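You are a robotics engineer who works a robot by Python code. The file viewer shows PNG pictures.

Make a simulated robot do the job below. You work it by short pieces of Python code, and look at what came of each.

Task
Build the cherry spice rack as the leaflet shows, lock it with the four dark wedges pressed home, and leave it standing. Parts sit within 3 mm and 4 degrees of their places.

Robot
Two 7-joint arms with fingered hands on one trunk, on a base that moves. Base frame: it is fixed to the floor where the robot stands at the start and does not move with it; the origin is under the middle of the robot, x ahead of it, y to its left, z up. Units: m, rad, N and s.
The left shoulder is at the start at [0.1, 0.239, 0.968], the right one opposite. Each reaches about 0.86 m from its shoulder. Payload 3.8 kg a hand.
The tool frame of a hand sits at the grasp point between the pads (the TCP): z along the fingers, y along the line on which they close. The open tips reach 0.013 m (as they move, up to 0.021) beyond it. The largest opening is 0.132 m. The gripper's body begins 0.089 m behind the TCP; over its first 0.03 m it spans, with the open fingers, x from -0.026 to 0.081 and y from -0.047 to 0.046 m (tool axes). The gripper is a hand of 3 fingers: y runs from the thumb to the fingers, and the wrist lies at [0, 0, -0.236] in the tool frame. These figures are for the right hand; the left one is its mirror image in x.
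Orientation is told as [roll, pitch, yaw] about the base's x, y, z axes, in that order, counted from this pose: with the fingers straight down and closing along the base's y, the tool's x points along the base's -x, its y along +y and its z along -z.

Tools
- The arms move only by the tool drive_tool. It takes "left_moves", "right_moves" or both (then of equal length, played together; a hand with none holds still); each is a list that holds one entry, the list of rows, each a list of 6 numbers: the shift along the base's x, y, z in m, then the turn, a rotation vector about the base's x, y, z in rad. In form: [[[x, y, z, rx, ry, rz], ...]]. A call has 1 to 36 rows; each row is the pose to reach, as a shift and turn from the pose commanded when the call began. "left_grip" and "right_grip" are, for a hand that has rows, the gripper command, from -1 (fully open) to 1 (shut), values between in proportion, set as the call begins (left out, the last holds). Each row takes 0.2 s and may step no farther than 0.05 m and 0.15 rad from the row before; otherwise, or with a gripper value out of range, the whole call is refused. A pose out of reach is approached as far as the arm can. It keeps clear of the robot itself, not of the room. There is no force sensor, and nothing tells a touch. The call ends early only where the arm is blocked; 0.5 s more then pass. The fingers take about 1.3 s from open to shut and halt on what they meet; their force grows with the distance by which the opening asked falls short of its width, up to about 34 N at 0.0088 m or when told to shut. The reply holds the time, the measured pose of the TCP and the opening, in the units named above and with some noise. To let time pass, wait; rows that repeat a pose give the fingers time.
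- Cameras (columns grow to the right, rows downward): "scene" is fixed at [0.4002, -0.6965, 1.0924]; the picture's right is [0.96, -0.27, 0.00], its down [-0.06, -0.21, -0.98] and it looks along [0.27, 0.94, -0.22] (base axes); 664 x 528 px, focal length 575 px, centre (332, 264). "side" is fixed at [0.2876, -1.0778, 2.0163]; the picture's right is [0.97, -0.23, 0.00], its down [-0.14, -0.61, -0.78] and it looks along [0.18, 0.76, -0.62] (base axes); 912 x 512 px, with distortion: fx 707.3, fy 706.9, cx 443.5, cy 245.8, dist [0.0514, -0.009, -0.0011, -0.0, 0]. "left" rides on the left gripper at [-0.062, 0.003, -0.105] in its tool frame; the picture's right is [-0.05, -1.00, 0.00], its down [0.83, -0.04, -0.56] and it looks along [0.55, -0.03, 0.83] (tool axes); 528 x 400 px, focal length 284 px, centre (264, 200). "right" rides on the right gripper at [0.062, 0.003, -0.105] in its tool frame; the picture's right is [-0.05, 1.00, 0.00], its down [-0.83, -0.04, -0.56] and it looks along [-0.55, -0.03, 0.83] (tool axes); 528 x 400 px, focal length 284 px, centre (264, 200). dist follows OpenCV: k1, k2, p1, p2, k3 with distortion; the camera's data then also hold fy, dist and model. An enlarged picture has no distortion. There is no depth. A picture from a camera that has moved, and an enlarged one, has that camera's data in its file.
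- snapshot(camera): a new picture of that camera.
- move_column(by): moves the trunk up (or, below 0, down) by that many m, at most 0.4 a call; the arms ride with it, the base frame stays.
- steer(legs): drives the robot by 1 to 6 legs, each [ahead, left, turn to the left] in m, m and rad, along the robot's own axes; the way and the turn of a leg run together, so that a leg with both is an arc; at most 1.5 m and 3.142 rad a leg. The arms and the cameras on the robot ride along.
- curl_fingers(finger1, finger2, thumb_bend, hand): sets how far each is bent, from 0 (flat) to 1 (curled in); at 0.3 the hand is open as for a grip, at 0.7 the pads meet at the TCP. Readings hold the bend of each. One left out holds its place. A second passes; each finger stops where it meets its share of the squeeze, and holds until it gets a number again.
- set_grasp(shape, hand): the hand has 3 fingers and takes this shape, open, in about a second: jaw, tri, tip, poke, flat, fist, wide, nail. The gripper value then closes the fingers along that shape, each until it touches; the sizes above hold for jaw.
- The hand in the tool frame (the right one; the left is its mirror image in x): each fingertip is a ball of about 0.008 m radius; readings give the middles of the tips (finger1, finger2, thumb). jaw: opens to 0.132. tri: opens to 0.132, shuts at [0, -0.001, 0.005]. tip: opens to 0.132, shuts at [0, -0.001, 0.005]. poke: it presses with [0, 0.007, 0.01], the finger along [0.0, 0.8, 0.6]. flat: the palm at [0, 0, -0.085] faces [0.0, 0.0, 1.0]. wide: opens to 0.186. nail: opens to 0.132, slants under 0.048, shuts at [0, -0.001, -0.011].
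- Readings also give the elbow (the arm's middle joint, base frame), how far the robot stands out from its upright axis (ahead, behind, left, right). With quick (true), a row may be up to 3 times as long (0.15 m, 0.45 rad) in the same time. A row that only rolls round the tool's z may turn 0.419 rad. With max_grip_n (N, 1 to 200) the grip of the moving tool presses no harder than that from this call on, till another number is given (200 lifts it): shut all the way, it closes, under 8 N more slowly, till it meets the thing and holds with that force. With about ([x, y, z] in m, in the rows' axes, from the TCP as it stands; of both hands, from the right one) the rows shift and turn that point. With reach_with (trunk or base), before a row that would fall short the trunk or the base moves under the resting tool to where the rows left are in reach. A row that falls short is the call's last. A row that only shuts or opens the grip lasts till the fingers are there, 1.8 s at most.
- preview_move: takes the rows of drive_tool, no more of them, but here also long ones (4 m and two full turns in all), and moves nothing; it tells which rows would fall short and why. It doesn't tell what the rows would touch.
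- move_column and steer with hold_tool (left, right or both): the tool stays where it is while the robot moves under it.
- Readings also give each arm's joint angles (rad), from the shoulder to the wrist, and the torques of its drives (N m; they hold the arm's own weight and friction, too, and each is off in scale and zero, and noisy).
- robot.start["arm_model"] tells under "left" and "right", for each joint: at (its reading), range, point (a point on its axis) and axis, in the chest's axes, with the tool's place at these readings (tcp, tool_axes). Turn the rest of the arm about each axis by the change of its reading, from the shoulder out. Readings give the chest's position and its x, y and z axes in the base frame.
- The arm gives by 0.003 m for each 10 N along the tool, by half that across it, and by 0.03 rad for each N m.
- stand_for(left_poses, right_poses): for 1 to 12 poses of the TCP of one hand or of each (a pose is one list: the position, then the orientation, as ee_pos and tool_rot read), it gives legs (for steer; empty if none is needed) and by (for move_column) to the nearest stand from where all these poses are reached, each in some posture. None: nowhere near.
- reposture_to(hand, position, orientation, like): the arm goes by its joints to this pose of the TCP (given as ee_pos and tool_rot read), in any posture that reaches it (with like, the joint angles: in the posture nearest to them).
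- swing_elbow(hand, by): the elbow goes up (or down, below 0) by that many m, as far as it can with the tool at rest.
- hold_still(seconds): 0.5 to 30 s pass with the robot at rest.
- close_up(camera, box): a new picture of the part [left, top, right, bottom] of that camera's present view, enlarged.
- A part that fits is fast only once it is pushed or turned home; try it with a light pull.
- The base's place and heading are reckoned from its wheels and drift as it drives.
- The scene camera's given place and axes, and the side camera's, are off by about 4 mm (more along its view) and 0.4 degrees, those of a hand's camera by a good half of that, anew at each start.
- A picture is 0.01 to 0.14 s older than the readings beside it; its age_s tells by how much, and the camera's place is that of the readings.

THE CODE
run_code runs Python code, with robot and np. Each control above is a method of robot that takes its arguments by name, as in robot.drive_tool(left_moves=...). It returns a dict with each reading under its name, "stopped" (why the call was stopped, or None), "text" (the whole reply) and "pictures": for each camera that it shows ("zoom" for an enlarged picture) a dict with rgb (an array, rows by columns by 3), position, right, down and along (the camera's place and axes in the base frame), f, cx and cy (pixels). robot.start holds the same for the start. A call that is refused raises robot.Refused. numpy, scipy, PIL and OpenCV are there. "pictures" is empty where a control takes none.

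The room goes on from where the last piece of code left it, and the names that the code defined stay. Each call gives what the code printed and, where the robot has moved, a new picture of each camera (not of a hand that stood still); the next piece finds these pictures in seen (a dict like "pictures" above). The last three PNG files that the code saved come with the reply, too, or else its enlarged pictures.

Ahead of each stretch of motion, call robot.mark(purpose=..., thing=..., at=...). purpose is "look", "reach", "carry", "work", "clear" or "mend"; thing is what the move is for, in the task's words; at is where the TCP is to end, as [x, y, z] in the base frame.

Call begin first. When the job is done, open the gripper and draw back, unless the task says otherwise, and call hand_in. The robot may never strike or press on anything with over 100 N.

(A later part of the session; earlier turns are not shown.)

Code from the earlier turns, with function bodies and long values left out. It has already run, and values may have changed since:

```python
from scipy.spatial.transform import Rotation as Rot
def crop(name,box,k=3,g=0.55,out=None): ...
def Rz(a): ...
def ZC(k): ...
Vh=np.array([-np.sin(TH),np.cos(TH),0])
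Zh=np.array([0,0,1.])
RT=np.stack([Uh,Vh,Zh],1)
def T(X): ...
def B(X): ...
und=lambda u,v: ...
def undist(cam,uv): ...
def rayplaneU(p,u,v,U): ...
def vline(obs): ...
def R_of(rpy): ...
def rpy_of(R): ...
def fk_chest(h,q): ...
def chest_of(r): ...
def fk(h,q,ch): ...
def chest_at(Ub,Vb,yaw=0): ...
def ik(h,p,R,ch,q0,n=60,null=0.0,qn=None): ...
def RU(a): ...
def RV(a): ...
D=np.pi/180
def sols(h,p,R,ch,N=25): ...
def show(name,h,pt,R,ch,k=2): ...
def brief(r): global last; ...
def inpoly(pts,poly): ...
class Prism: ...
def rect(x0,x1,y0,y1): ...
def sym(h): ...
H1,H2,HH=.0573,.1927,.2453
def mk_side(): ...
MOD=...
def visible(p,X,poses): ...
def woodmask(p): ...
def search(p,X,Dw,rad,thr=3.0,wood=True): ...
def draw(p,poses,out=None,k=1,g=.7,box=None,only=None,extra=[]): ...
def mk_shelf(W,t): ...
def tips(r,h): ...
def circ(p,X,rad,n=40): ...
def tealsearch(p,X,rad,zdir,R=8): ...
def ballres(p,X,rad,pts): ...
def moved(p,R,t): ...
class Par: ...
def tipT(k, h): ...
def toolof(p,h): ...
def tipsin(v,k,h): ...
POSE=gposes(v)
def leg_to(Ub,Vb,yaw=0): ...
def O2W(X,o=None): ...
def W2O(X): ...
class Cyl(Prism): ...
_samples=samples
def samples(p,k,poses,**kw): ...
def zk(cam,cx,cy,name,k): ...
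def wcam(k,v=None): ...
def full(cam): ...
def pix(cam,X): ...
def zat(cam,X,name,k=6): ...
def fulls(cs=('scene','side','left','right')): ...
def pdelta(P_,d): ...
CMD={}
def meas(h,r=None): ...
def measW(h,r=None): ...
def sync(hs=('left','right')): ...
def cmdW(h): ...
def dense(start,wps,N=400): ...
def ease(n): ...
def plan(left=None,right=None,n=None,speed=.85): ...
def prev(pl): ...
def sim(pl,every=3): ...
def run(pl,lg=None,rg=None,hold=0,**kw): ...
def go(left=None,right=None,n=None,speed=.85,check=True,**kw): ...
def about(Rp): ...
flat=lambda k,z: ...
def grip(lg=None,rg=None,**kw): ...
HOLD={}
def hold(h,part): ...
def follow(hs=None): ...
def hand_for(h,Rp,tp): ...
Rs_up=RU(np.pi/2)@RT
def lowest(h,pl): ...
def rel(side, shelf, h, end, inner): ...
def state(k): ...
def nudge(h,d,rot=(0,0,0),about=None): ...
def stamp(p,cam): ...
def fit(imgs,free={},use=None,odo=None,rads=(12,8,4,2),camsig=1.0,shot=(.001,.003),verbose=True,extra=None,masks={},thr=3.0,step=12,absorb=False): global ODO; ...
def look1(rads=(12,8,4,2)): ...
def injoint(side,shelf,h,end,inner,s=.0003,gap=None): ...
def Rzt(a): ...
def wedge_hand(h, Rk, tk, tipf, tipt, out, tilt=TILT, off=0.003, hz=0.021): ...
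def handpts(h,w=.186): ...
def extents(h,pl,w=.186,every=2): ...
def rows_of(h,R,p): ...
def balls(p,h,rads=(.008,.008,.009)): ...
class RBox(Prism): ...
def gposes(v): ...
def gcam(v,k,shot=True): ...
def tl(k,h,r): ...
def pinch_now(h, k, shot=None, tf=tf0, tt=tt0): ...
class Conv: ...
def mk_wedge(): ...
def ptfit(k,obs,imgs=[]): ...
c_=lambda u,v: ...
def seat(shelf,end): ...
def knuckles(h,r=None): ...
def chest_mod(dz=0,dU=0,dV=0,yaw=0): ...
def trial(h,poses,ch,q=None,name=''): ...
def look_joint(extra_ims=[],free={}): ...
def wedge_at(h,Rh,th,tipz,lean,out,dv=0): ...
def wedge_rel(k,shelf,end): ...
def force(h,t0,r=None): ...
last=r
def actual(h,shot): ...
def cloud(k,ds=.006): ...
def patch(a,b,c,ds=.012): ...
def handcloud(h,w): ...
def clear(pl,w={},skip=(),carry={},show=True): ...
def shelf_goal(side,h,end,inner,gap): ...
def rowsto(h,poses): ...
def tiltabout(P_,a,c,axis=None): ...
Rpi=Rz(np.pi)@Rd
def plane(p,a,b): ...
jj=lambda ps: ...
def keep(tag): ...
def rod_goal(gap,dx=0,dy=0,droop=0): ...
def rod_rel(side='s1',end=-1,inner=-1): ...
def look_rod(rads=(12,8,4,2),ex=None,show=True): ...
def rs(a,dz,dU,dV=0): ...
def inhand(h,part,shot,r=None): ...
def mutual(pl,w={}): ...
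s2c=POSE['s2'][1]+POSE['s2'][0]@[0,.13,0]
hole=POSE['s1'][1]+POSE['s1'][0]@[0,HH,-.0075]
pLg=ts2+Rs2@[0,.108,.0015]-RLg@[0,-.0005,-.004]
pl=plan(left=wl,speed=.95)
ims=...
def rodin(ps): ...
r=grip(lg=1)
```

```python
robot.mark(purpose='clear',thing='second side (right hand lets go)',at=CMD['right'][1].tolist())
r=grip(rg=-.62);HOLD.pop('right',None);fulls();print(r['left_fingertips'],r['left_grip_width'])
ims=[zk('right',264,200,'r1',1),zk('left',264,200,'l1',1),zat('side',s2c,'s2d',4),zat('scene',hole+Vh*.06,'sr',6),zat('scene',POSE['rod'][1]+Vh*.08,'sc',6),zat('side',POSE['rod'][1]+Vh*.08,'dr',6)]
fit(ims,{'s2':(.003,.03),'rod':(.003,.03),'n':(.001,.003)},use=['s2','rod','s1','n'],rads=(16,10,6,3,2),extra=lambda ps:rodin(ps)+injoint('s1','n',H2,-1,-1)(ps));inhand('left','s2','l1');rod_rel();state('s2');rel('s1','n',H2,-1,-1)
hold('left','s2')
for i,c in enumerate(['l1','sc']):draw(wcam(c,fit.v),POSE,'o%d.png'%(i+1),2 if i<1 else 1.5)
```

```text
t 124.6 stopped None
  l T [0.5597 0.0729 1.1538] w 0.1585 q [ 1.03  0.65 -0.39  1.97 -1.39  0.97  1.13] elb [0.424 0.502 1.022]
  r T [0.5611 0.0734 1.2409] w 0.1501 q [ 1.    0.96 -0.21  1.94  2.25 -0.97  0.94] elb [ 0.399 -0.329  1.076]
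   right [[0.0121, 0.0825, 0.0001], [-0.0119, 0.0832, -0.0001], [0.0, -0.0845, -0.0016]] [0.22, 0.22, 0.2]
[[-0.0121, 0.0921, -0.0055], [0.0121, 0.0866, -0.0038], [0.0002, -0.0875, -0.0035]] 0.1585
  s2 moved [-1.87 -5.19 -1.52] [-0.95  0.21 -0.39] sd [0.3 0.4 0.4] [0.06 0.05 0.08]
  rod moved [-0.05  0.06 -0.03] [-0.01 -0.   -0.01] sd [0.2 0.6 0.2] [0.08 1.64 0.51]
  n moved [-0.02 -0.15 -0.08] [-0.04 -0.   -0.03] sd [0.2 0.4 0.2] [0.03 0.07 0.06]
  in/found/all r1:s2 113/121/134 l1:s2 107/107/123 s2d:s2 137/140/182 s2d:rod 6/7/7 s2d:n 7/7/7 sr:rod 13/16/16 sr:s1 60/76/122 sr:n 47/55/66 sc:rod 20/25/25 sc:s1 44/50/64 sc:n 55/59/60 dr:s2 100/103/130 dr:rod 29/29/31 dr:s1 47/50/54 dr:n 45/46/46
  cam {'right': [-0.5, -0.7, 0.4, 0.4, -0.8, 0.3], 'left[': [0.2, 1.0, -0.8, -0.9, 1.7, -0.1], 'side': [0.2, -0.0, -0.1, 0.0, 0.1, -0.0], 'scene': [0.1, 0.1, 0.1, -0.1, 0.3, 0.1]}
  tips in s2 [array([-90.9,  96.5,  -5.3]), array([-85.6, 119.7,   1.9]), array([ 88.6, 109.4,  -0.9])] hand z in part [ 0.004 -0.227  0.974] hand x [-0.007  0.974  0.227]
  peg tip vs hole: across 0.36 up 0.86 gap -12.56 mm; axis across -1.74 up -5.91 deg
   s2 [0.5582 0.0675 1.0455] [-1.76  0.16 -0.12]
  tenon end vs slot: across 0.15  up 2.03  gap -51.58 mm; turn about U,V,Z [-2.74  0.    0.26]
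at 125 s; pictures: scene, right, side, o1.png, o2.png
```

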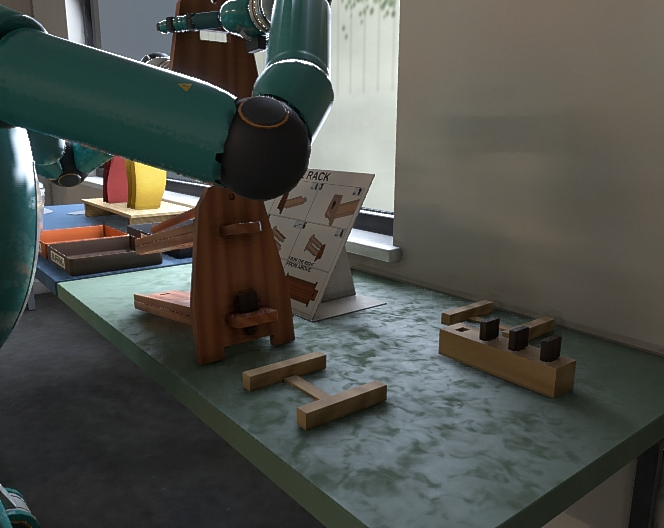

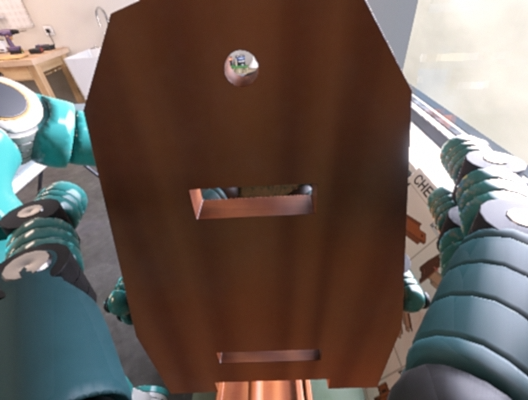

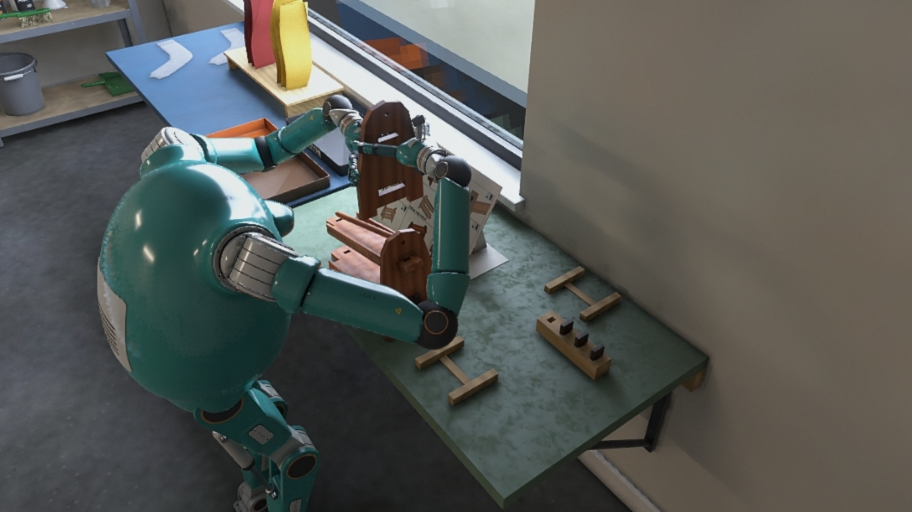

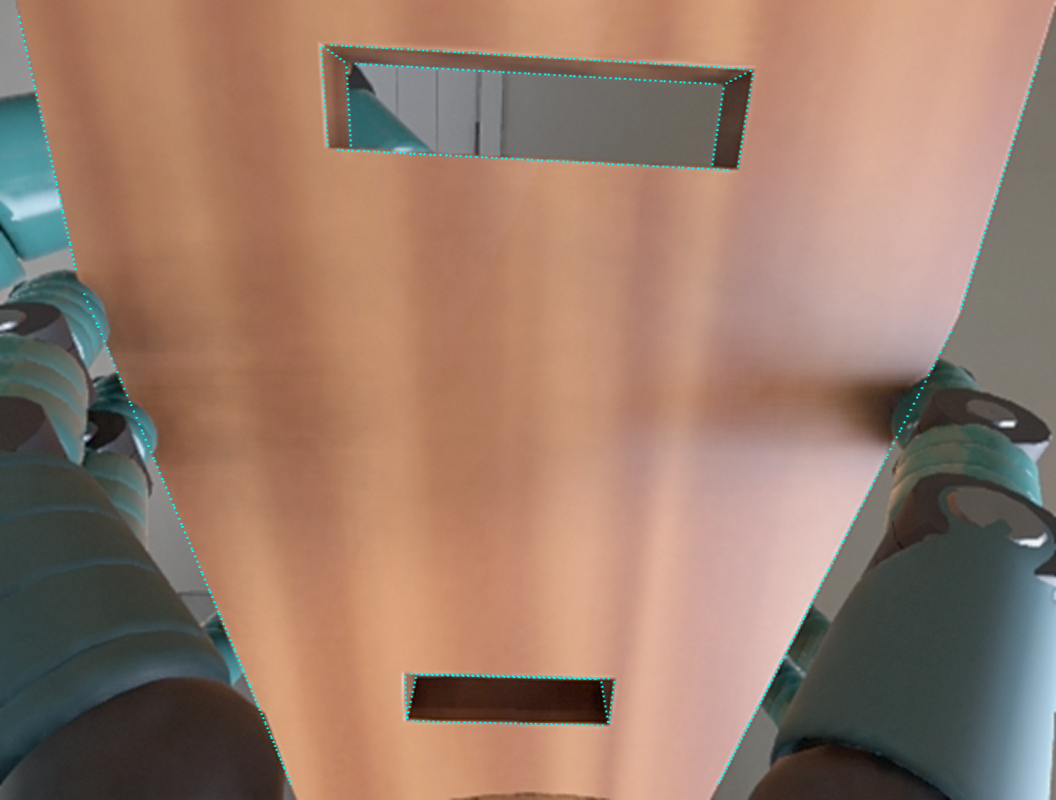

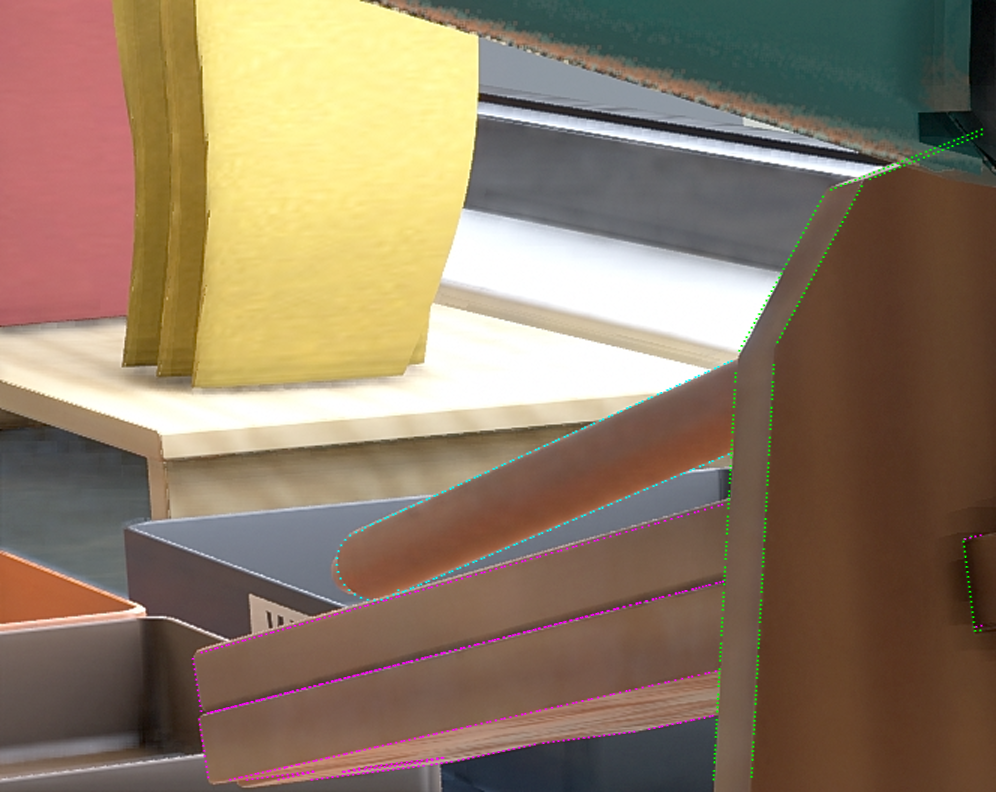

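```python
Rn,tn=POSE['n'];Rgn=Rn@RT.T@RU(5*D)@Rpi;pgn=tn+Rn@[0,.04,.003]-Rgn@[0,-.0005,.005]
print(T(pgn))
R,p=cmdW('right')
wr=[(RU(-8*D)@R,p-Vh*.005-Zh*.015),(RU(40*D)@Rpi,B([.55,.125,1.10])),(Rgn,pgn-Rgn[:,2]*.075),(Rgn,pgn)]
Rw2=Rz(-.25*D)@RU(-1.5*D)@Rs_up
wl=[hand_for('left',Rw2,B([.55,.22,1.02])),hand_for('left',Rw2,B([.541,.375,.93])),hand_for('left',Rw2,B([.54,.385,.758]))]
pl=plan(left=wl,right=wr,speed=.9);assert prev(pl);clear(pl,{'left':.16,'right':.149});mutual(pl,{'left':.16,'right':.149});sim(pl,4)
```

```text
[0.5392 0.1895 0.8999]
16 rows: every row is in reach
   l hand 146 159 177 166 161 162 167 174 167 157 134 114 91 72 64 51
   l arm 184 195 185 179 179 182 189 197 202 200 185 165 143 115 89 76
   l s2 67 90 108 109 109 108 96 83 77 74 55 36n 27n 28n 20ta 8ta
   end q [ 0.36  0.88 -0.16  1.37 -0.88  1.5  -0.1 ] elb [0.24 0.61 0.96] err 0.0000
   r hand 189 191 185 172 155 141 132 129 129 119 108 93 74 42 23n 17n
   r arm 247 255 255 247 233 217 203 193 183 177 172 167 161 141 122 113
   end q [ 1.82  0.32 -1.5   1.5   1.63 -1.51  1.53] elb [ 0.5  -0.06  1.2 ] err 0.0000
   hand to hand [14, 38, 67, 86, 103, 118, 136, 154, 155, 147, 124, 100, 82, 80, 86, 89]
   l 0 [ 1.02  0.68 -0.38  1.98 -1.36  0.98  1.11] elb [0.42 0.51 1.02] err 0.0000
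   l 4 [ 0.75  0.88 -0.11  1.98 -1.05  1.16  0.84] elb [0.34 0.59 1.01] err 0.0000
   l 8 [ 0.47  1.    0.09  1.79 -0.82  1.41  0.49] elb [0.27 0.63 1.01] err 0.0000
   l 12 [ 0.34  0.93 -0.03  1.55 -0.86  1.49  0.11] elb [0.24 0.62 0.98] err 0.0000
   l 15 [ 0.36  0.88 -0.16  1.37 -0.88  1.5  -0.1 ] elb [0.24 0.61 0.96] err 0.0000
   r 0 [ 1.02  0.97 -0.2   1.93  2.22 -1.02  0.97] elb [ 0.4  -0.33  1.08] err 0.0000
   r 4 [ 1.25  1.   -0.47  1.96  1.96 -1.23  1.19] elb [ 0.43 -0.31  1.13] err 0.0000
   r 8 [ 1.61  0.77 -0.93  1.88  1.71 -1.44  1.45] elb [ 0.48 -0.22  1.19] err 0.0000
   r 12 [ 1.89  0.37 -1.33  1.51  1.7  -1.63  1.53] elb [ 0.5  -0.07  1.23] err 0.0000
   r 15 [ 1.82  0.32 -1.5   1.5   1.63 -1.51  1.53] elb [ 0.5  -0.06  1.2 ] err 0.0000
at 125 s; pictures: scene, side
```

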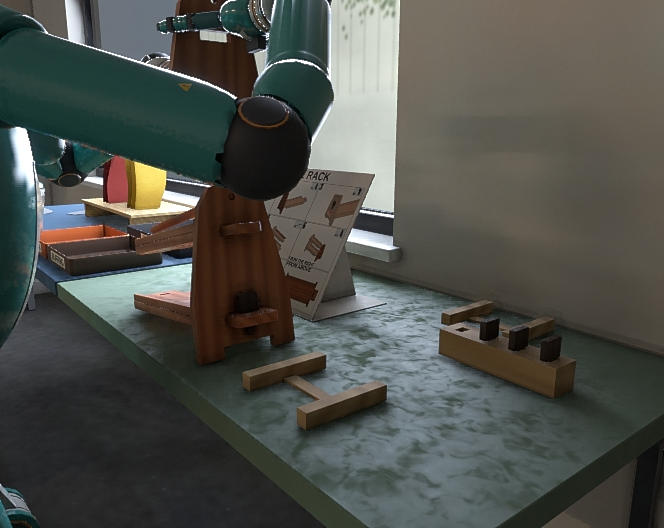

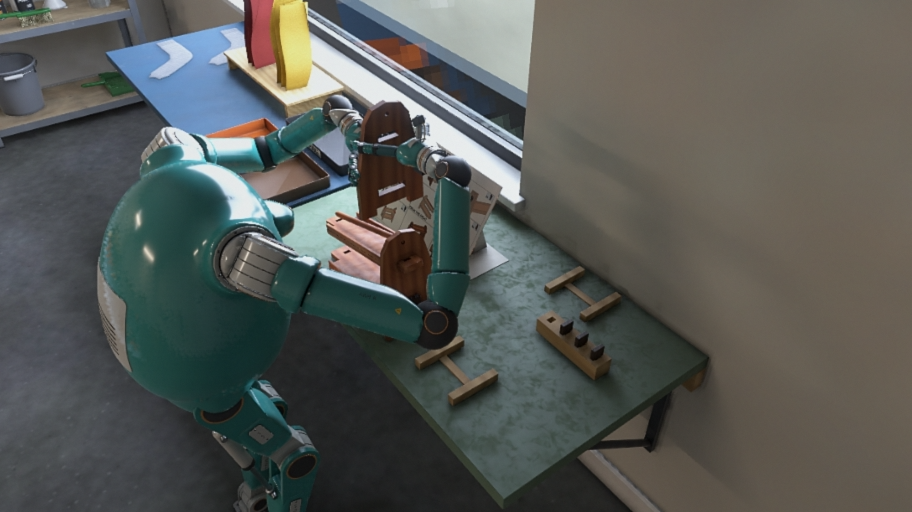

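```python
wl[-1]=hand_for('left',Rw2,B([.54,.385,.762]))
pl=plan(left=wl,right=wr,speed=.9)
robot.mark(purpose='carry',thing='second side (left hand); right hand to the upper shelf',at=W2O(wl[-1][1]).tolist())
r=run(pl,rg=-.4);follow();fulls();print(r['left_fingertips'],r['right_fingertips'])
def joints(ps): return rodin(ps)+injoint('s1','n',H2,-1,-1)(ps)+injoint('s1','w',H1,-1,-1,gap=.0005)(ps)
def shots():
    c2=POSE['s2'][1]+POSE['s2'][0]@[0,.13,0]
    return [zk('right',264,200,'r1',1),zk('left',264,200,'l1',1),zk('left',266,70,'l2',2.2),zat('scene',c2+Zh*.07,'sc',5),zat('scene',c2-Zh*.06,'sd',5),zat('scene',POSE['s1'][1]+Zh*.14,'sa',2.8),zat('side',c2-Vh*.03,'dr',6),zat('side',POSE['s1'][1]+Zh*.14,'da',6)]
ims=shots()
fit(ims,{'s2':(.003,.02),'rod':(.002,.02),'n':(.001,.004),'s1':(.0007,.003),'w':(.0007,.003)},use=['s2','rod','s1','n','w'],rads=(12,8,4,2),extra=joints)
inhand('left','s2','l1');inhand('right','n','r1');rod_rel();state('s2');state('s1');rel('s1','n',H2,-1,-1);hold('left','s2')
for i,c in enumerate(['r1','sc','dr']):draw(wcam(c,fit.v),POSE,'o%d.png'%(i+1),2 if i<1 else 1.5)
```

```text
t 128.2 stopped None
  l T [0.5377 0.389  0.8687] w 0.1584 q [ 0.34  0.75  0.03  1.39 -1.04  1.62  0.  ] elb [0.238 0.579 0.937]
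  r T [0.537  0.1942 0.8974] w 0.1293 q [ 1.73  0.3  -1.38  1.49  1.53 -1.62  1.53] elb [ 0.499 -0.062  1.167]
   left lag mm [-0.8  0.4  0.3] deg [-0.03  0.04  0.13]
   right lag mm [-0.7  0.5 -2.4] deg [-0.02 -0.04  0.06]
[[-0.0128, 0.0902, -0.0054], [0.0121, 0.0864, -0.0034], [-0.0001, -0.0871, -0.0036]] [[0.0118, 0.0726, 0.0052], [-0.0125, 0.0734, 0.0052], [0.0005, -0.0745, 0.004]]
  s2 moved [ 0.39 -0.56 -0.62] [0.28 0.06 0.25] sd [0.4 0.5 0.4] [0.07 0.05 0.1 ]
  rod moved [-0.54  0.4  -0.37] [0.05 0.06 0.18] sd [0.4 1.4 0.5] [0.07 1.1  0.36]
  n moved [-0.22 -1.43  0.17] [0.   0.02 0.04] sd [0.3 0.4 0.3] [0.03 0.08 0.06]
  s1 moved [ 0.29  0.4  -0.36] [ 0.24 -0.08  0.01] sd [0.3 0.4 0.3] [0.07 0.05 0.08]
  w moved [ 0.28  0.48 -0.3 ] [-0.03  0.    0.05] sd [0.3 0.4 0.3] [0.03 0.09 0.05]
  in/found/all r1:rod 17/20/24 l1:s2 113/114/123 l1:s1 3/3/3 l2:s2 57/71/73 l2:s1 8/8/8 l2:w 4/4/4 sc:s2 91/95/120 sc:rod 27/29/30 sc:s1 33/33/37 sc:n 17/18/20 sd:s2 131/131/141 sd:rod 27/30/30 sd:s1 21/21/26 sd:n 47/56/59 sd:w 35/37/37 sa:s2 58/59/70 sa:rod 14/15/15 sa:s1 108/114/147 sa:n 44/61/69 sa:w 48/58/65 dr:s2 58/61/134 dr:s1 28/31/34 da:s1 72/73/106 da:n 39/39/58 da:w 58/59/79
  cam {'right': [-1.1, 0.6, -0.9, -0.5, -0.9, -0.0], 'left[': [-0.5, 0.6, -0.8, 1.0, -1.0, 1.7], 'scene': [0.3, 0.2, -0.0, -0.2, 0.3, 0.2], 'side': [0.1, -0.0, -0.2, -0.3, 0.3, -0.1]}
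  tips in s2 [array([-90. ,  96.4,  -6. ]), array([-86.3, 120.2,   1.6]), array([ 87.3, 109.5,  -1.2])] hand z in part [ 0.001 -0.227  0.974] hand x [-0.007  0.974  0.227]
  tips in n [array([72.5, 54.3,  3.3]), array([73.3, 30.1,  1.3]), array([-74.6,  43. ,   3.9])] hand z in part [-0.002  0.083 -0.997] hand x [0.    0.997 0.083]
  peg tip vs hole: across 0.39 up 0.72 gap -11.52 mm; axis across -1.93 up -6.09 deg
   s2 [0.5404 0.3844 0.7614] [-1.22  0.06  0.  ]
   s1 [ 0.539  -0.0438  0.7512] [-10.99   0.08  -0.11]
  tenon end vs slot: across 0.07  up 2.37  gap -52.65 mm; turn about U,V,Z [-2.98  0.1   0.29]
at 128 s; pictures: scene, right, left, side, o1.png, o2.png, o3.png
```

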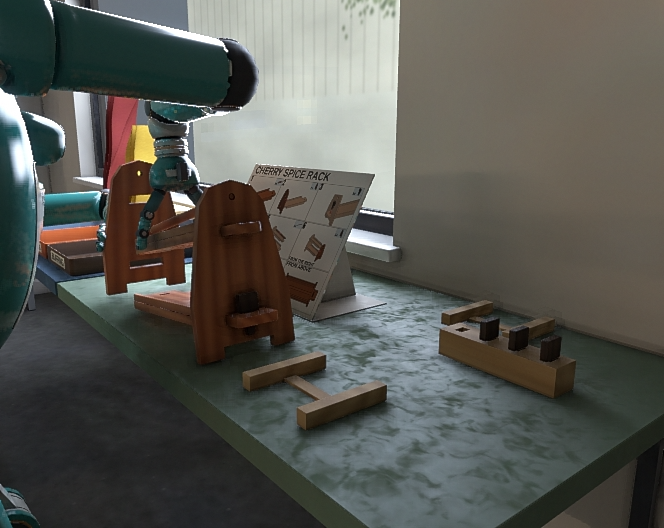

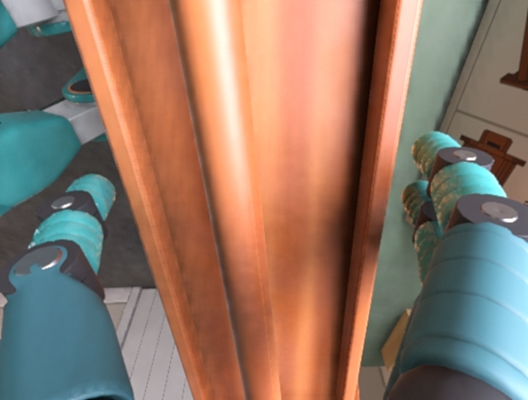

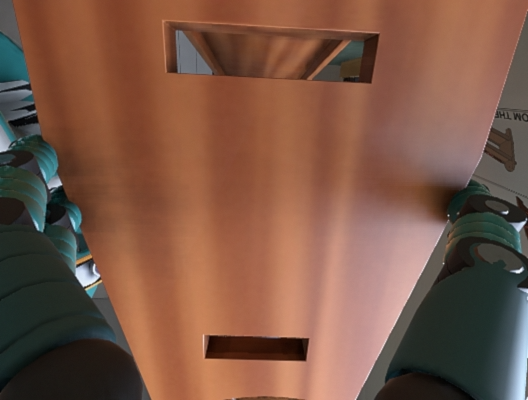

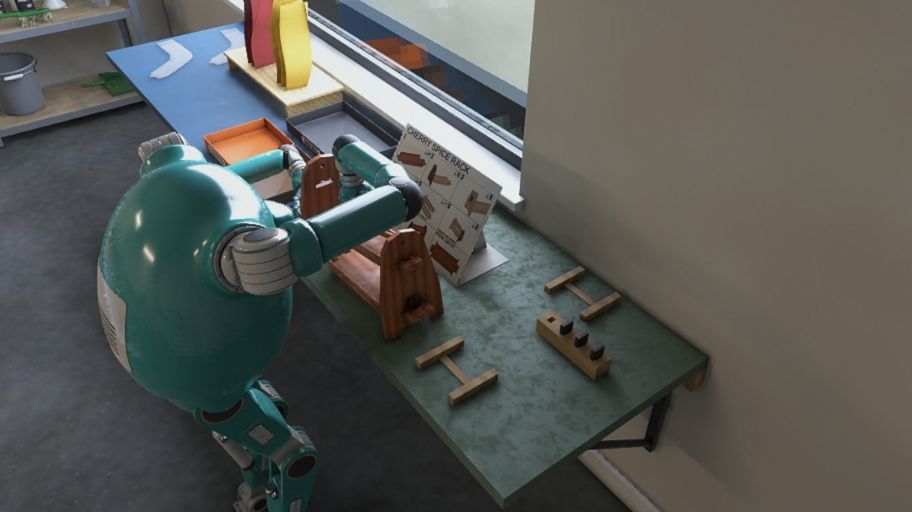

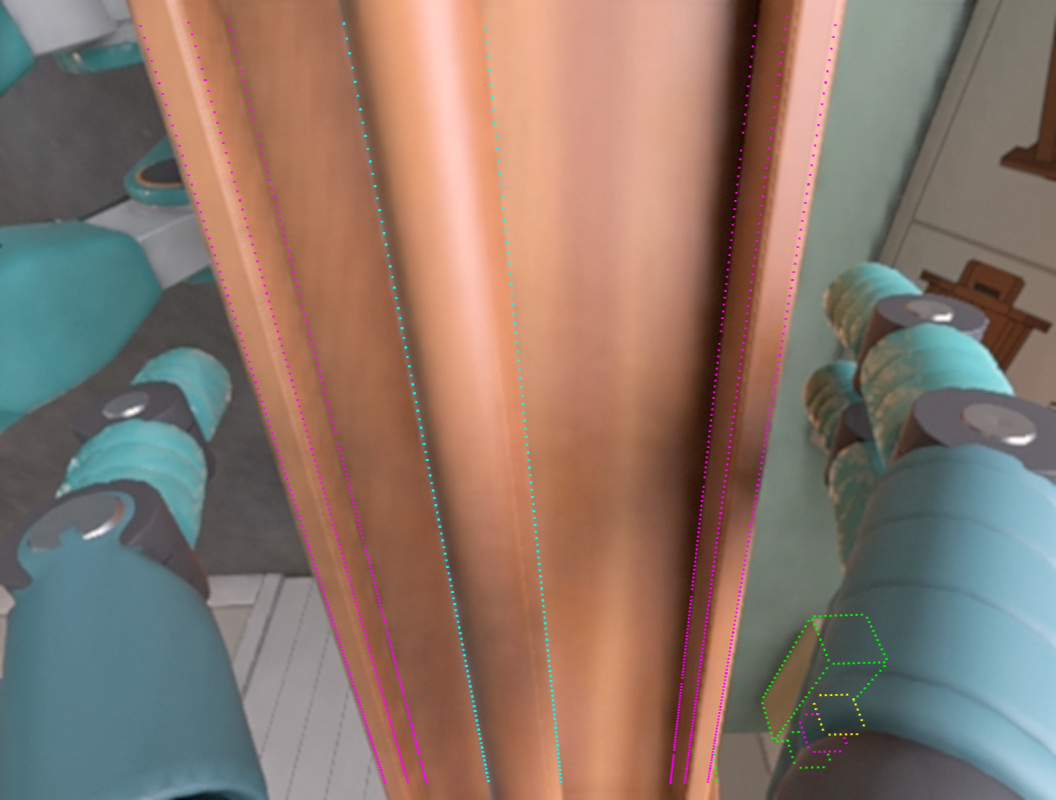

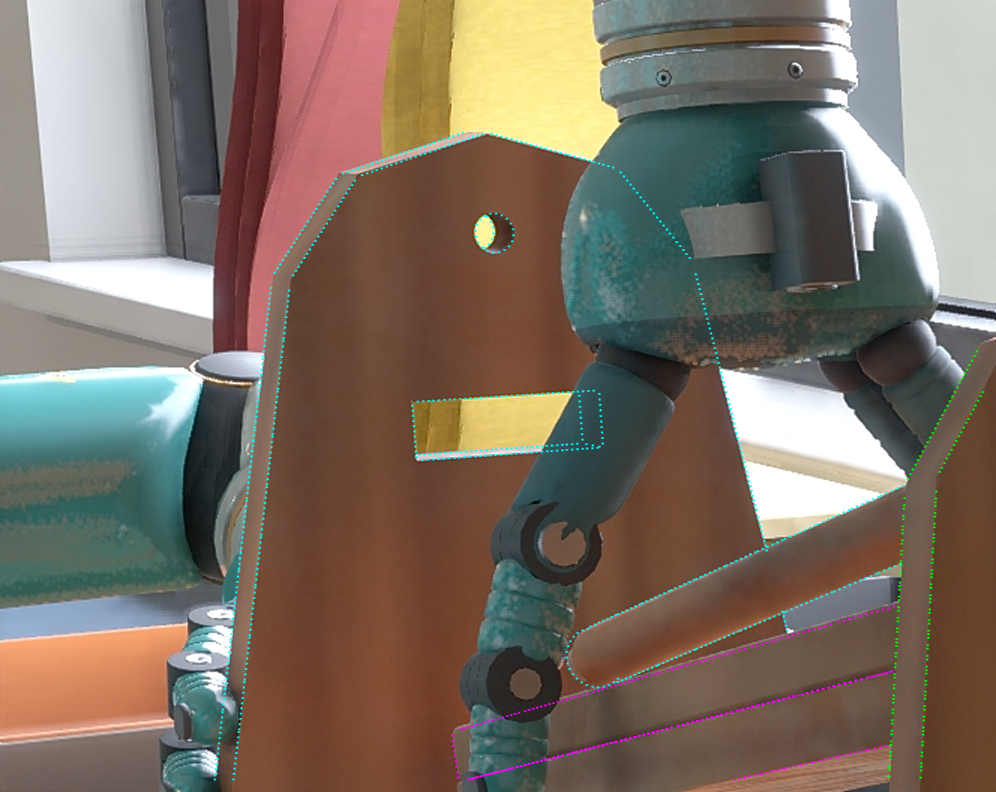

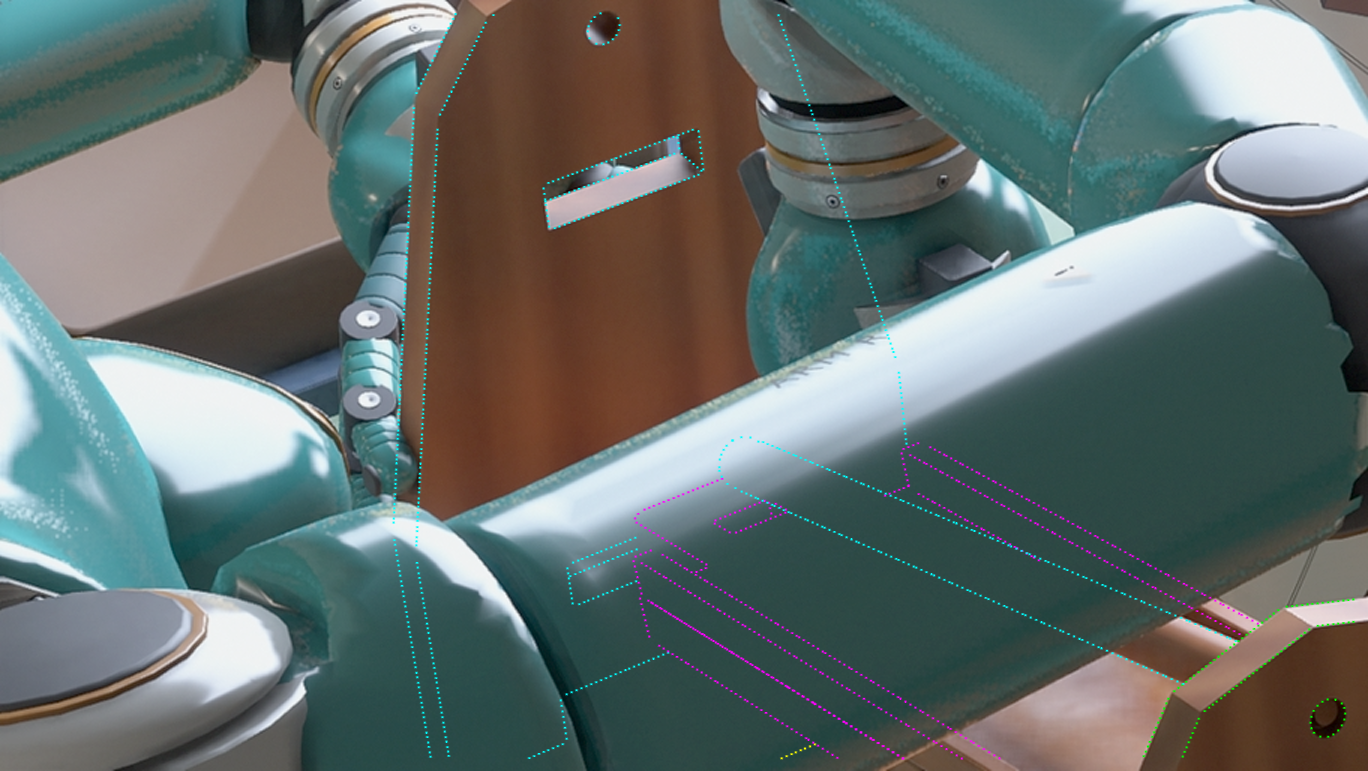

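```python
robot.mark(purpose='reach',thing='upper shelf',at=CMD['right'][1].tolist())
tr0=np.array(last['right_joint torques'])
r=grip(rg=1);force('right',tr0);fulls()
ims=shots()
fit(ims,{'s2':(.002,.01),'rod':(.002,.02),'n':(.001,.01),'s1':(.0007,.003),'w':(.0007,.003)},use=['s2','rod','s1','n','w'],rads=(8,4,2),extra=joints)
inhand('left','s2','l1');inhand('right','n','r1');rod_rel();state('s2');state('s1');state('n');rel('s1','n',H2,-1,-1);hold('left','s2');hold('right','n')
for i,c in enumerate(['r1','sd']):draw(wcam(c,fit.v),POSE,'o%d.png'%(i+1),2 if i<1 else 1.5)
```

```text
t 130.1 stopped None
  l T [0.5381 0.389  0.8687] w 0.1597 q [ 0.34  0.75  0.03  1.39 -1.04  1.62  0.  ] elb [0.239 0.583 0.938]
  r T [0.5374 0.1941 0.8976] w 0.095 q [ 1.73  0.3  -1.38  1.49  1.53 -1.62  1.53] elb [ 0.501 -0.061  1.165]
   right [[0.0123, 0.0542, 0.0051], [-0.0118, 0.0546, 0.0051], [0.0, -0.0557, 0.0036]] [0.42, 0.42, 0.41]
  force by right hand ~ [-0.7  0.9  0.2]
  s2 moved [ 0.7  -0.27 -0.38] [-0.08  0.04  0.29] sd [0.4 0.5 0.4] [0.07 0.05 0.1 ]
  rod moved [ 0.54 -2.31  1.18] [ 0.29 -0.06 -0.22] sd [0.5 1.5 0.5] [0.08 1.1  0.36]
  n moved [-0.44  0.32 -0.03] [0.03 0.01 0.13] sd [0.3 0.4 0.3] [0.03 0.09 0.07]
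  s1 moved [ 0.03  0.38 -0.24] [-0.02 -0.05 -0.02] sd [0.3 0.4 0.3] [0.06 0.05 0.08]
  w moved [-0.05  0.35 -0.29] [-0.    0.02  0.01] sd [0.3 0.4 0.3] [0.03 0.09 0.05]
  in/found/all r1:rod 21/23/24 l1:s2 107/111/122 l1:s1 3/3/3 l2:s2 63/70/73 l2:s1 8/8/8 l2:w 4/4/4 sc:s2 88/90/120 sc:rod 21/23/29 sc:s1 32/32/37 sc:n 18/18/20 sd:s2 126/126/141 sd:rod 22/24/30 sd:s1 23/23/27 sd:n 48/56/59 sd:w 33/38/38 sa:s2 59/59/70 sa:rod 14/15/15 sa:s1 110/115/147 sa:n 48/64/69 sa:w 51/61/67 dr:s2 56/57/129 dr:s1 28/31/35 da:s1 74/75/106 da:n 38/39/58 da:w 59/60/79
  cam {'right': [-0.1, 0.5, -1.1, -1.1, -1.4, 2.7], 'left[': [-0.2, 0.6, -0.4, 0.8, -1.9, 1.7], 'scene': [0.3, 0.2, -0.1, -0.3, 0.2, 0.1], 'side': [0.1, 0.1, -0.2, -0.3, 0.2, -0.2]}
  tips in s2 [array([-89.2,  97.7,  -6. ]), array([-85.2, 119.9,   1.8]), array([ 86.7, 110.2,  -1.3])] hand z in part [-0.004 -0.228  0.974] hand x [-0.006  0.974  0.228]
  tips in n [array([56. , 54. ,  3.7]), array([56.2, 30. ,  1.8]), array([-54. ,  42.2,   4.4])] hand z in part [-0.001  0.082 -0.997] hand x [0.005 0.997 0.082]
  peg tip vs hole: across 0.44 up 0.76 gap -14.62 mm; axis across -1.74 up -5.78 deg
   s2 [0.5411 0.3842 0.761 ] [-1.3   0.09  0.29]
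   s1 [ 0.539  -0.0434  0.751 ] [-11.01   0.04  -0.14]
   n [0.5381 0.1481 0.9018] [-13.94   0.15   0.32]
  tenon end vs slot: across 0.24  up 2.44  gap -52.82 mm; turn about U,V,Z [-2.93  0.16  0.44]
at 130 s; pictures: scene, right, side, o1.png, o2.png
```

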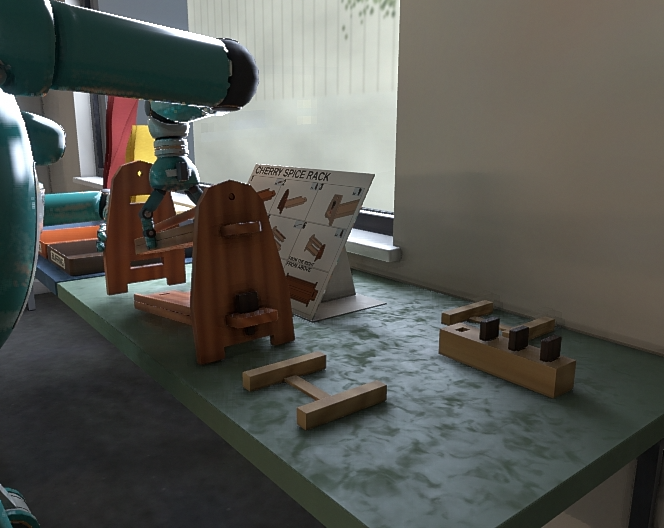

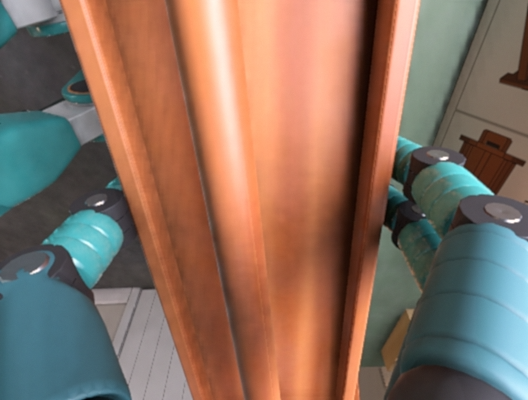

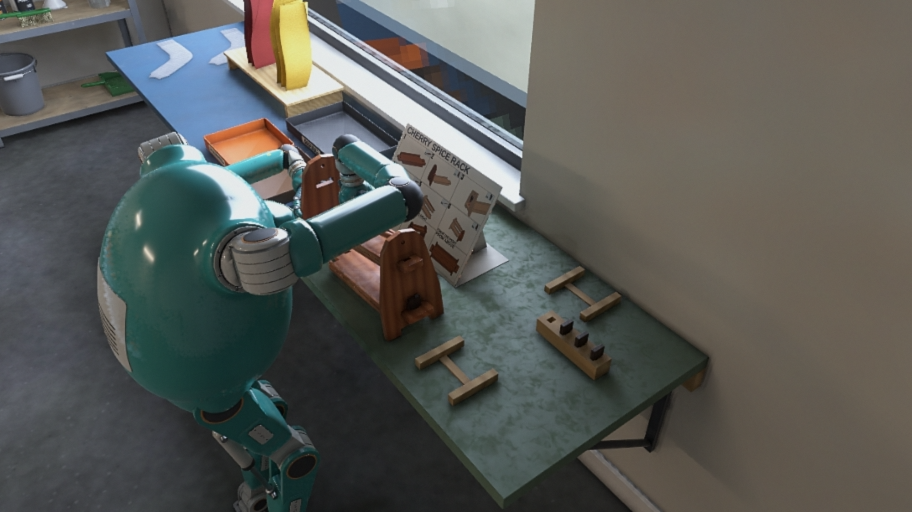

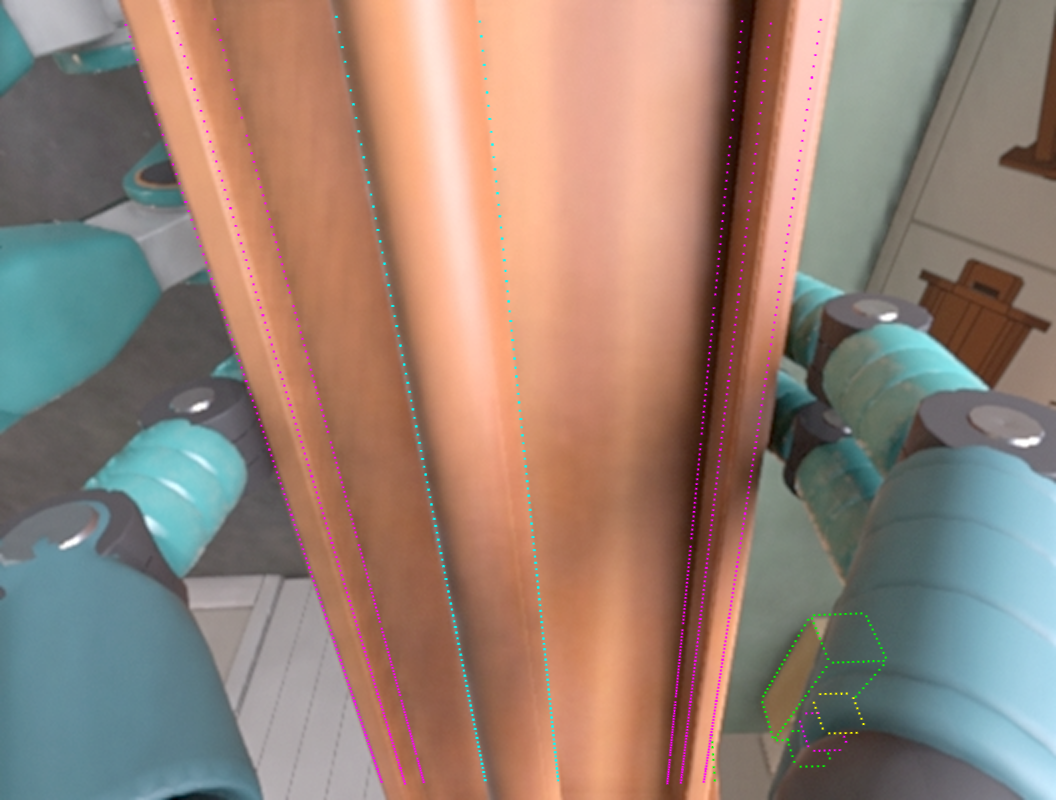

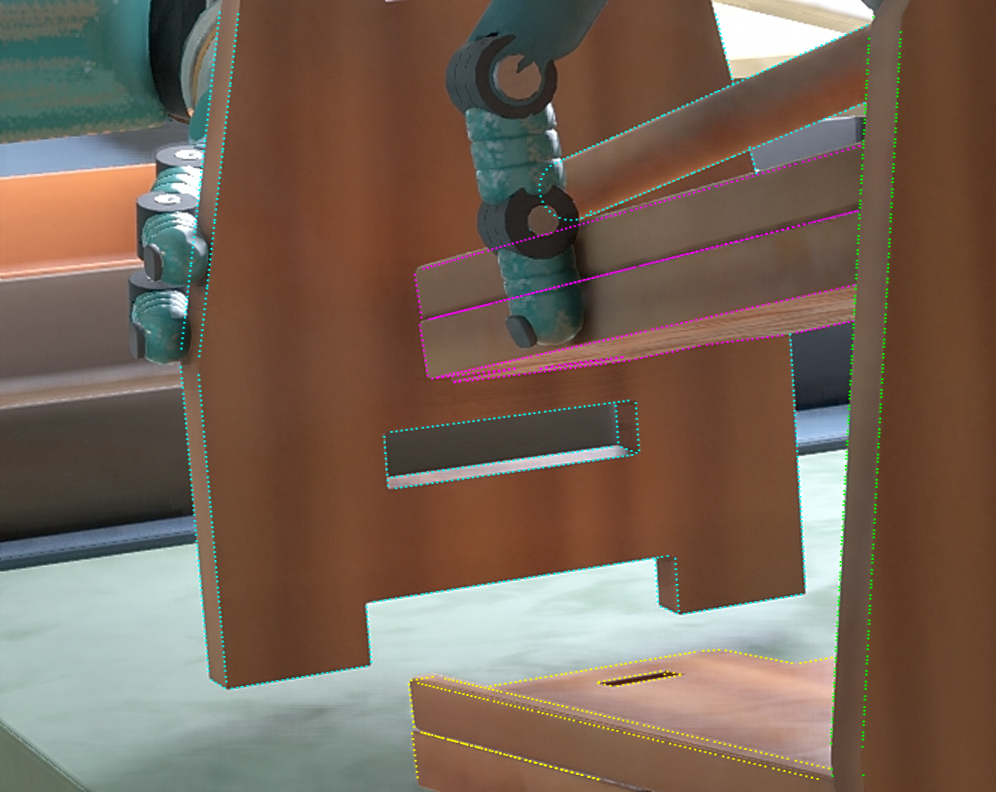

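```python
X,Dl,_=samples(wcam('r1'),'n',POSE,step=12,maxn=12);print(len(X))
```

```text
0
at 130 s; pictures: none, as the robot has not moved
```

```python
def samples(p,k,poses,**kw):
    R,t=poses[k]
    for pr in MOD[k]:pr.o=(p['position']-t)@R
    if k=='n' and p.get('cam')=='right':kw['allp']=True
    return _samples(p,k,poses,**kw)
def rodin(ps,g=-13.,sg=1.5):
    Rs,ts=ps['s1'];Rr,tr=ps['rod'];e=Rs.T@(tr+Rr@[0,-.1565,0]-ts);return [e[0]/.0004,(e[1]-HH)/.0004,((-e[2]-.0075-.0085)*1e3-g)/sg]
fit(ims,{'s2':(.002,.01),'rod':(.002,.02),'n':(.001,.01),'s1':(.0007,.003),'w':(.0007,.003)},use=['s2','rod','s1','n','w'],rads=(6,3,2),extra=joints)
inhand('right','n','r1');rod_rel();state('s2');state('s1');state('n');state('w');rel('s1','n',H2,-1,-1);hold('left','s2');hold('right','n')
draw(wcam('r1',fit.v),POSE,'o1.png',2)
S1_0=POSE['s1'];a0=T(Rot.from_matrix(S1_0[0]@Rs_up.T).as_rotvec())[0]/D;axU=S1_0[0][:,0]
def s1_at(a):
    Pin=S1_0[1]+S1_0[0]@[0,0,-.0075]
    P_=tiltabout(S1_0,min(a,0)-a0,Pin,axU)
    if a>0:P_=tiltabout(P_,a,P_[1]+P_[0]@[0,0,.0075],axU)
    return P_
def shelf_at(S,h,b,gap,yaw=0):
    Rg=S[0]@Rs_up.T@RT;tg=S[1]+S[0]@[0,h,-(.0075+gap*1e-3+.2048)];c=S[1]+S[0]@[0,h,0]
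    P_=tiltabout((Rg,tg),b,c,axU);return tiltabout(P_,yaw,c,S[0][:,1])
steps=[(a0,-2.0,-53,.3),(a0,-.2,-54.3,0),(a0,1.8,-54.2,0),(a0+1.,2.8,-54,0),(-8,2.8,-54,0),(-5.7,2.8,-54,0),(-3.3,2.8,-54,0),(-1,2.8,-54,0),(1,2.8,-54,0),(2.6,2.8,-54,0),(3.4,2.8,-54,0)]
ps_=[hand_for('right',*shelf_at(s1_at(a),H2,b,g,y)) for a,b,g,y in steps]
for (a,b,g,y),w_ in zip(steps,ps_):
    N_=shelf_at(s1_at(a),H2,b,g,y);print(a,T(w_[1]),'tenon end',T(N_[1]+N_[0]@[0,.2048,0]))
W_=shelf_at(s1_at(3.4),H1,-2.9,-54.6);print('lower end',T(W_[1]+W_[0]@[0,.2048,0]))
```

```text
s2 moved [0.14 0.08 0.15] [ 0.   -0.    0.01] sd [0.4 0.5 0.4] [0.07 0.05 0.1 ]
  rod moved [-0.58  0.97 -0.34] [-0.11  0.07  0.22] sd [0.4 1.1 0.4] [0.09 1.1  0.35]
  n moved [0.13 0.14 0.12] [ 0.01  0.01 -0.  ] sd [0.3 0.4 0.3] [0.03 0.09 0.07]
  s1 moved [0.16 0.15 0.09] [ 0.01 -0.01 -0.02] sd [0.3 0.4 0.3] [0.06 0.05 0.08]
  w moved [0.15 0.16 0.09] [ 0.01 -0.    0.  ] sd [0.3 0.4 0.3] [0.03 0.09 0.05]
  in/found/all r1:rod 15/21/24 r1:n 46/64/72 l1:s2 107/111/122 l1:s1 3/3/3 l2:s2 63/69/73 l2:s1 8/8/8 l2:w 4/4/4 sc:s2 89/91/120 sc:rod 20/20/29 sc:s1 33/33/37 sc:n 18/18/20 sd:s2 126/126/141 sd:rod 20/21/30 sd:s1 23/23/27 sd:n 50/56/59 sd:w 33/38/38 sa:s2 59/59/70 sa:rod 15/15/15 sa:s1 110/115/147 sa:n 46/64/69 sa:w 52/61/67 dr:s2 56/57/129 dr:s1 28/31/35 da:s1 74/75/106 da:n 38/39/58 da:w 59/60/79
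  cam {'right': [-1.4, -0.3, 0.6, 1.0, -0.8, 1.4], 'left[': [-0.1, 0.8, -0.4, 0.9, -1.8, 1.8], 'scene': [0.3, 0.2, -0.0, -0.2, 0.3, 0.2], 'side': [0.1, 0.0, -0.2, -0.2, 0.3, -0.1]}
  tips in n [array([54.6, 54.2,  1.6]), array([54.9, 30.2, -0.4]), array([-55.4,  42.2,   2.2])] hand z in part [-0.001  0.084 -0.997] hand x [0.004 0.996 0.084]
  peg tip vs hole: across 0.37 up 0.82 gap -13.63 mm; axis across -1.99 up -5.91 deg
   s2 [0.5412 0.3843 0.7611] [-1.3   0.09  0.3 ]
   s1 [ 0.5392 -0.0433  0.7511] [-11.     0.03  -0.15]
   n [0.5382 0.1482 0.902 ] [-13.93   0.16   0.32]
   w [0.54   0.1239 0.7851] [-8.1   0.15 -0.24]
  tenon end vs slot: across 0.25  up 2.44  gap -52.80 mm; turn about U,V,Z [-2.93  0.18  0.45]
-10.995978409658694 [0.5399 0.19   0.903 ] tenon end [0.5383 0.3482 0.8584]
-10.995978409658694 [0.541  0.1898 0.9095] tenon end [0.5402 0.3494 0.8698]
-10.995978409658694 [0.541  0.1908 0.9163] tenon end [0.5402 0.3517 0.8822]
-9.995978409658694 [0.541  0.1884 0.9237] tenon end [0.5402 0.3504 0.8952]
-8 [0.541  0.1822 0.9314] tenon end [0.5402 0.3451 0.9086]
-5.7 [0.5409 0.1748 0.94  ] tenon end [0.5402 0.3384 0.9238]
-3.3 [0.5409 0.1666 0.9486] tenon end [0.5402 0.3308 0.9393]
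-1 [0.5409 0.1585 0.9566] tenon end [0.5402 0.3229 0.9538]
1 [0.5409 0.1511 0.9635] tenon end [0.5402 0.3155 0.9665]
2.6 [0.5409 0.1451 0.9691] tenon end [0.5402 0.3093 0.9766]
3.4 [0.5409 0.142  0.9718] tenon end [0.5401 0.3061 0.9817]
lower end [0.5401 0.3157 0.8104]
at 130 s; pictures: o1.png
```

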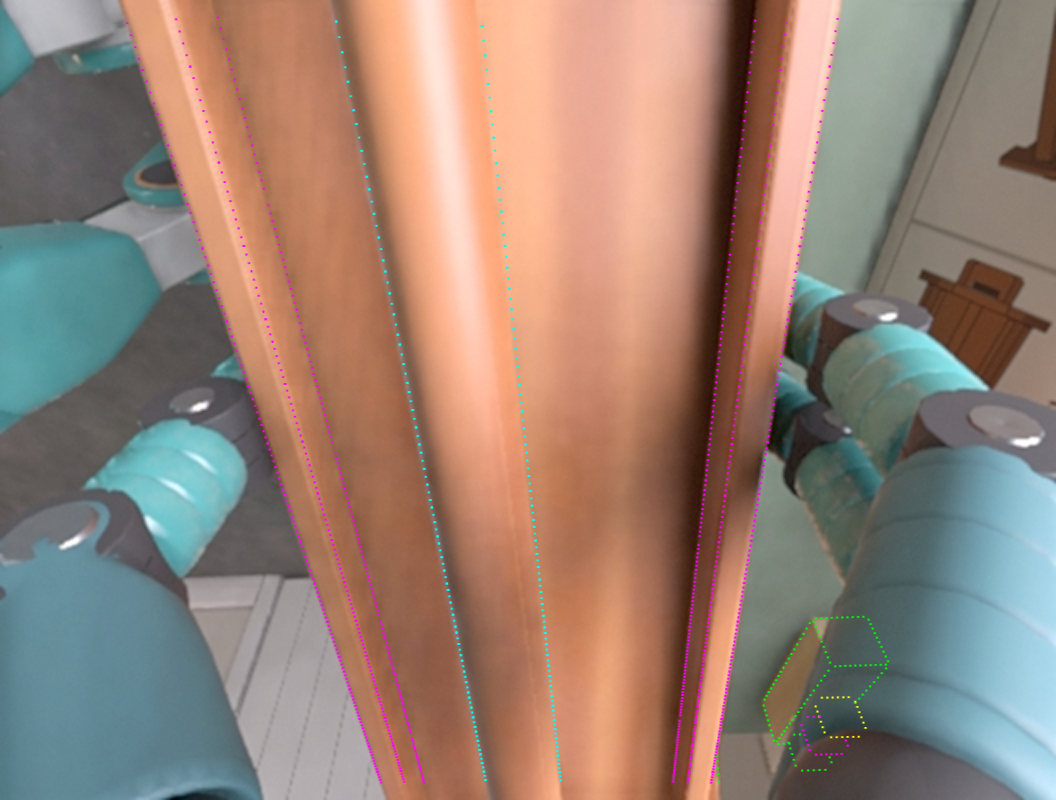

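```python
Vs=[.384,.384,.383,.381,.377,.370,.362,.353,.345,.339,.337];Zs=np.interp(Vs,[.337,.384],[.7545,.761])
Rw2=Rz(-.15*D)@RU(-1.5*D)@Rs_up
R2,t2=POSE['s2'];rv=Rot.from_matrix(Rw2@R2.T).as_rotvec()
pl=rowsto('right',ps_);pl.update(rowsto('left',[hand_for('left',Rot.from_rotvec(rv*(i+1)/11).as_matrix()@R2,B([.5412-.001*(i+1)/11,v,z])) for i,(v,z) in enumerate(zip(Vs,Zs))]))
assert prev(pl)
robot.mark(purpose='work',thing='lift the rack level for the second side',at=W2O(ps_[-1][1]).tolist())
r=run(pl);force('right',tr0);follow();fulls()
POSE['s1']=s1_at(3.0);POSE['w']=shelf_at(POSE['s1'],H1,-2.9,-54.6);POSE['n']=shelf_at(POSE['s1'],H2,2.8,-54)
def k0_follow():POSE['k0']=seat('w',-1)
k0_follow();POSE['rod']=rod_goal(-13.5,droop=4.1);POSE['rod']=tiltabout(POSE['rod'],2,POSE['s1'][1]+POSE['s1'][0]@[0,HH,0],Zh)
ims=shots()
for i,c in enumerate(['sa','sc','l2']):draw(wcam(c),POSE,'o%d.png'%(i+1),2 if i==2 else 1.5)
```

```text
11 rows: every row is in reach
t 133.3 stopped None
  l T [0.5379 0.3416 0.8621] w 0.1608 q [ 0.34  0.68 -0.    1.48 -1.11  1.55  0.05] elb [0.239 0.564 0.919]
  r T [0.5405 0.1465 0.9703] w 0.0917 q [ 1.63  0.7  -1.17  1.87  1.59 -1.46  1.51] elb [ 0.492 -0.192  1.181]
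   right lag mm [ 0.6  0.4 -1.4] deg [-0.21  0.09 -0.07]
   left lag mm [ 0.2 -0.2  0.3] deg [0.11 0.16 0.24]
  force by right hand ~ [0.7 0.2 4.5]
at 133 s; pictures: scene, right, left, side, o1.png, o2.png, o3.png
```

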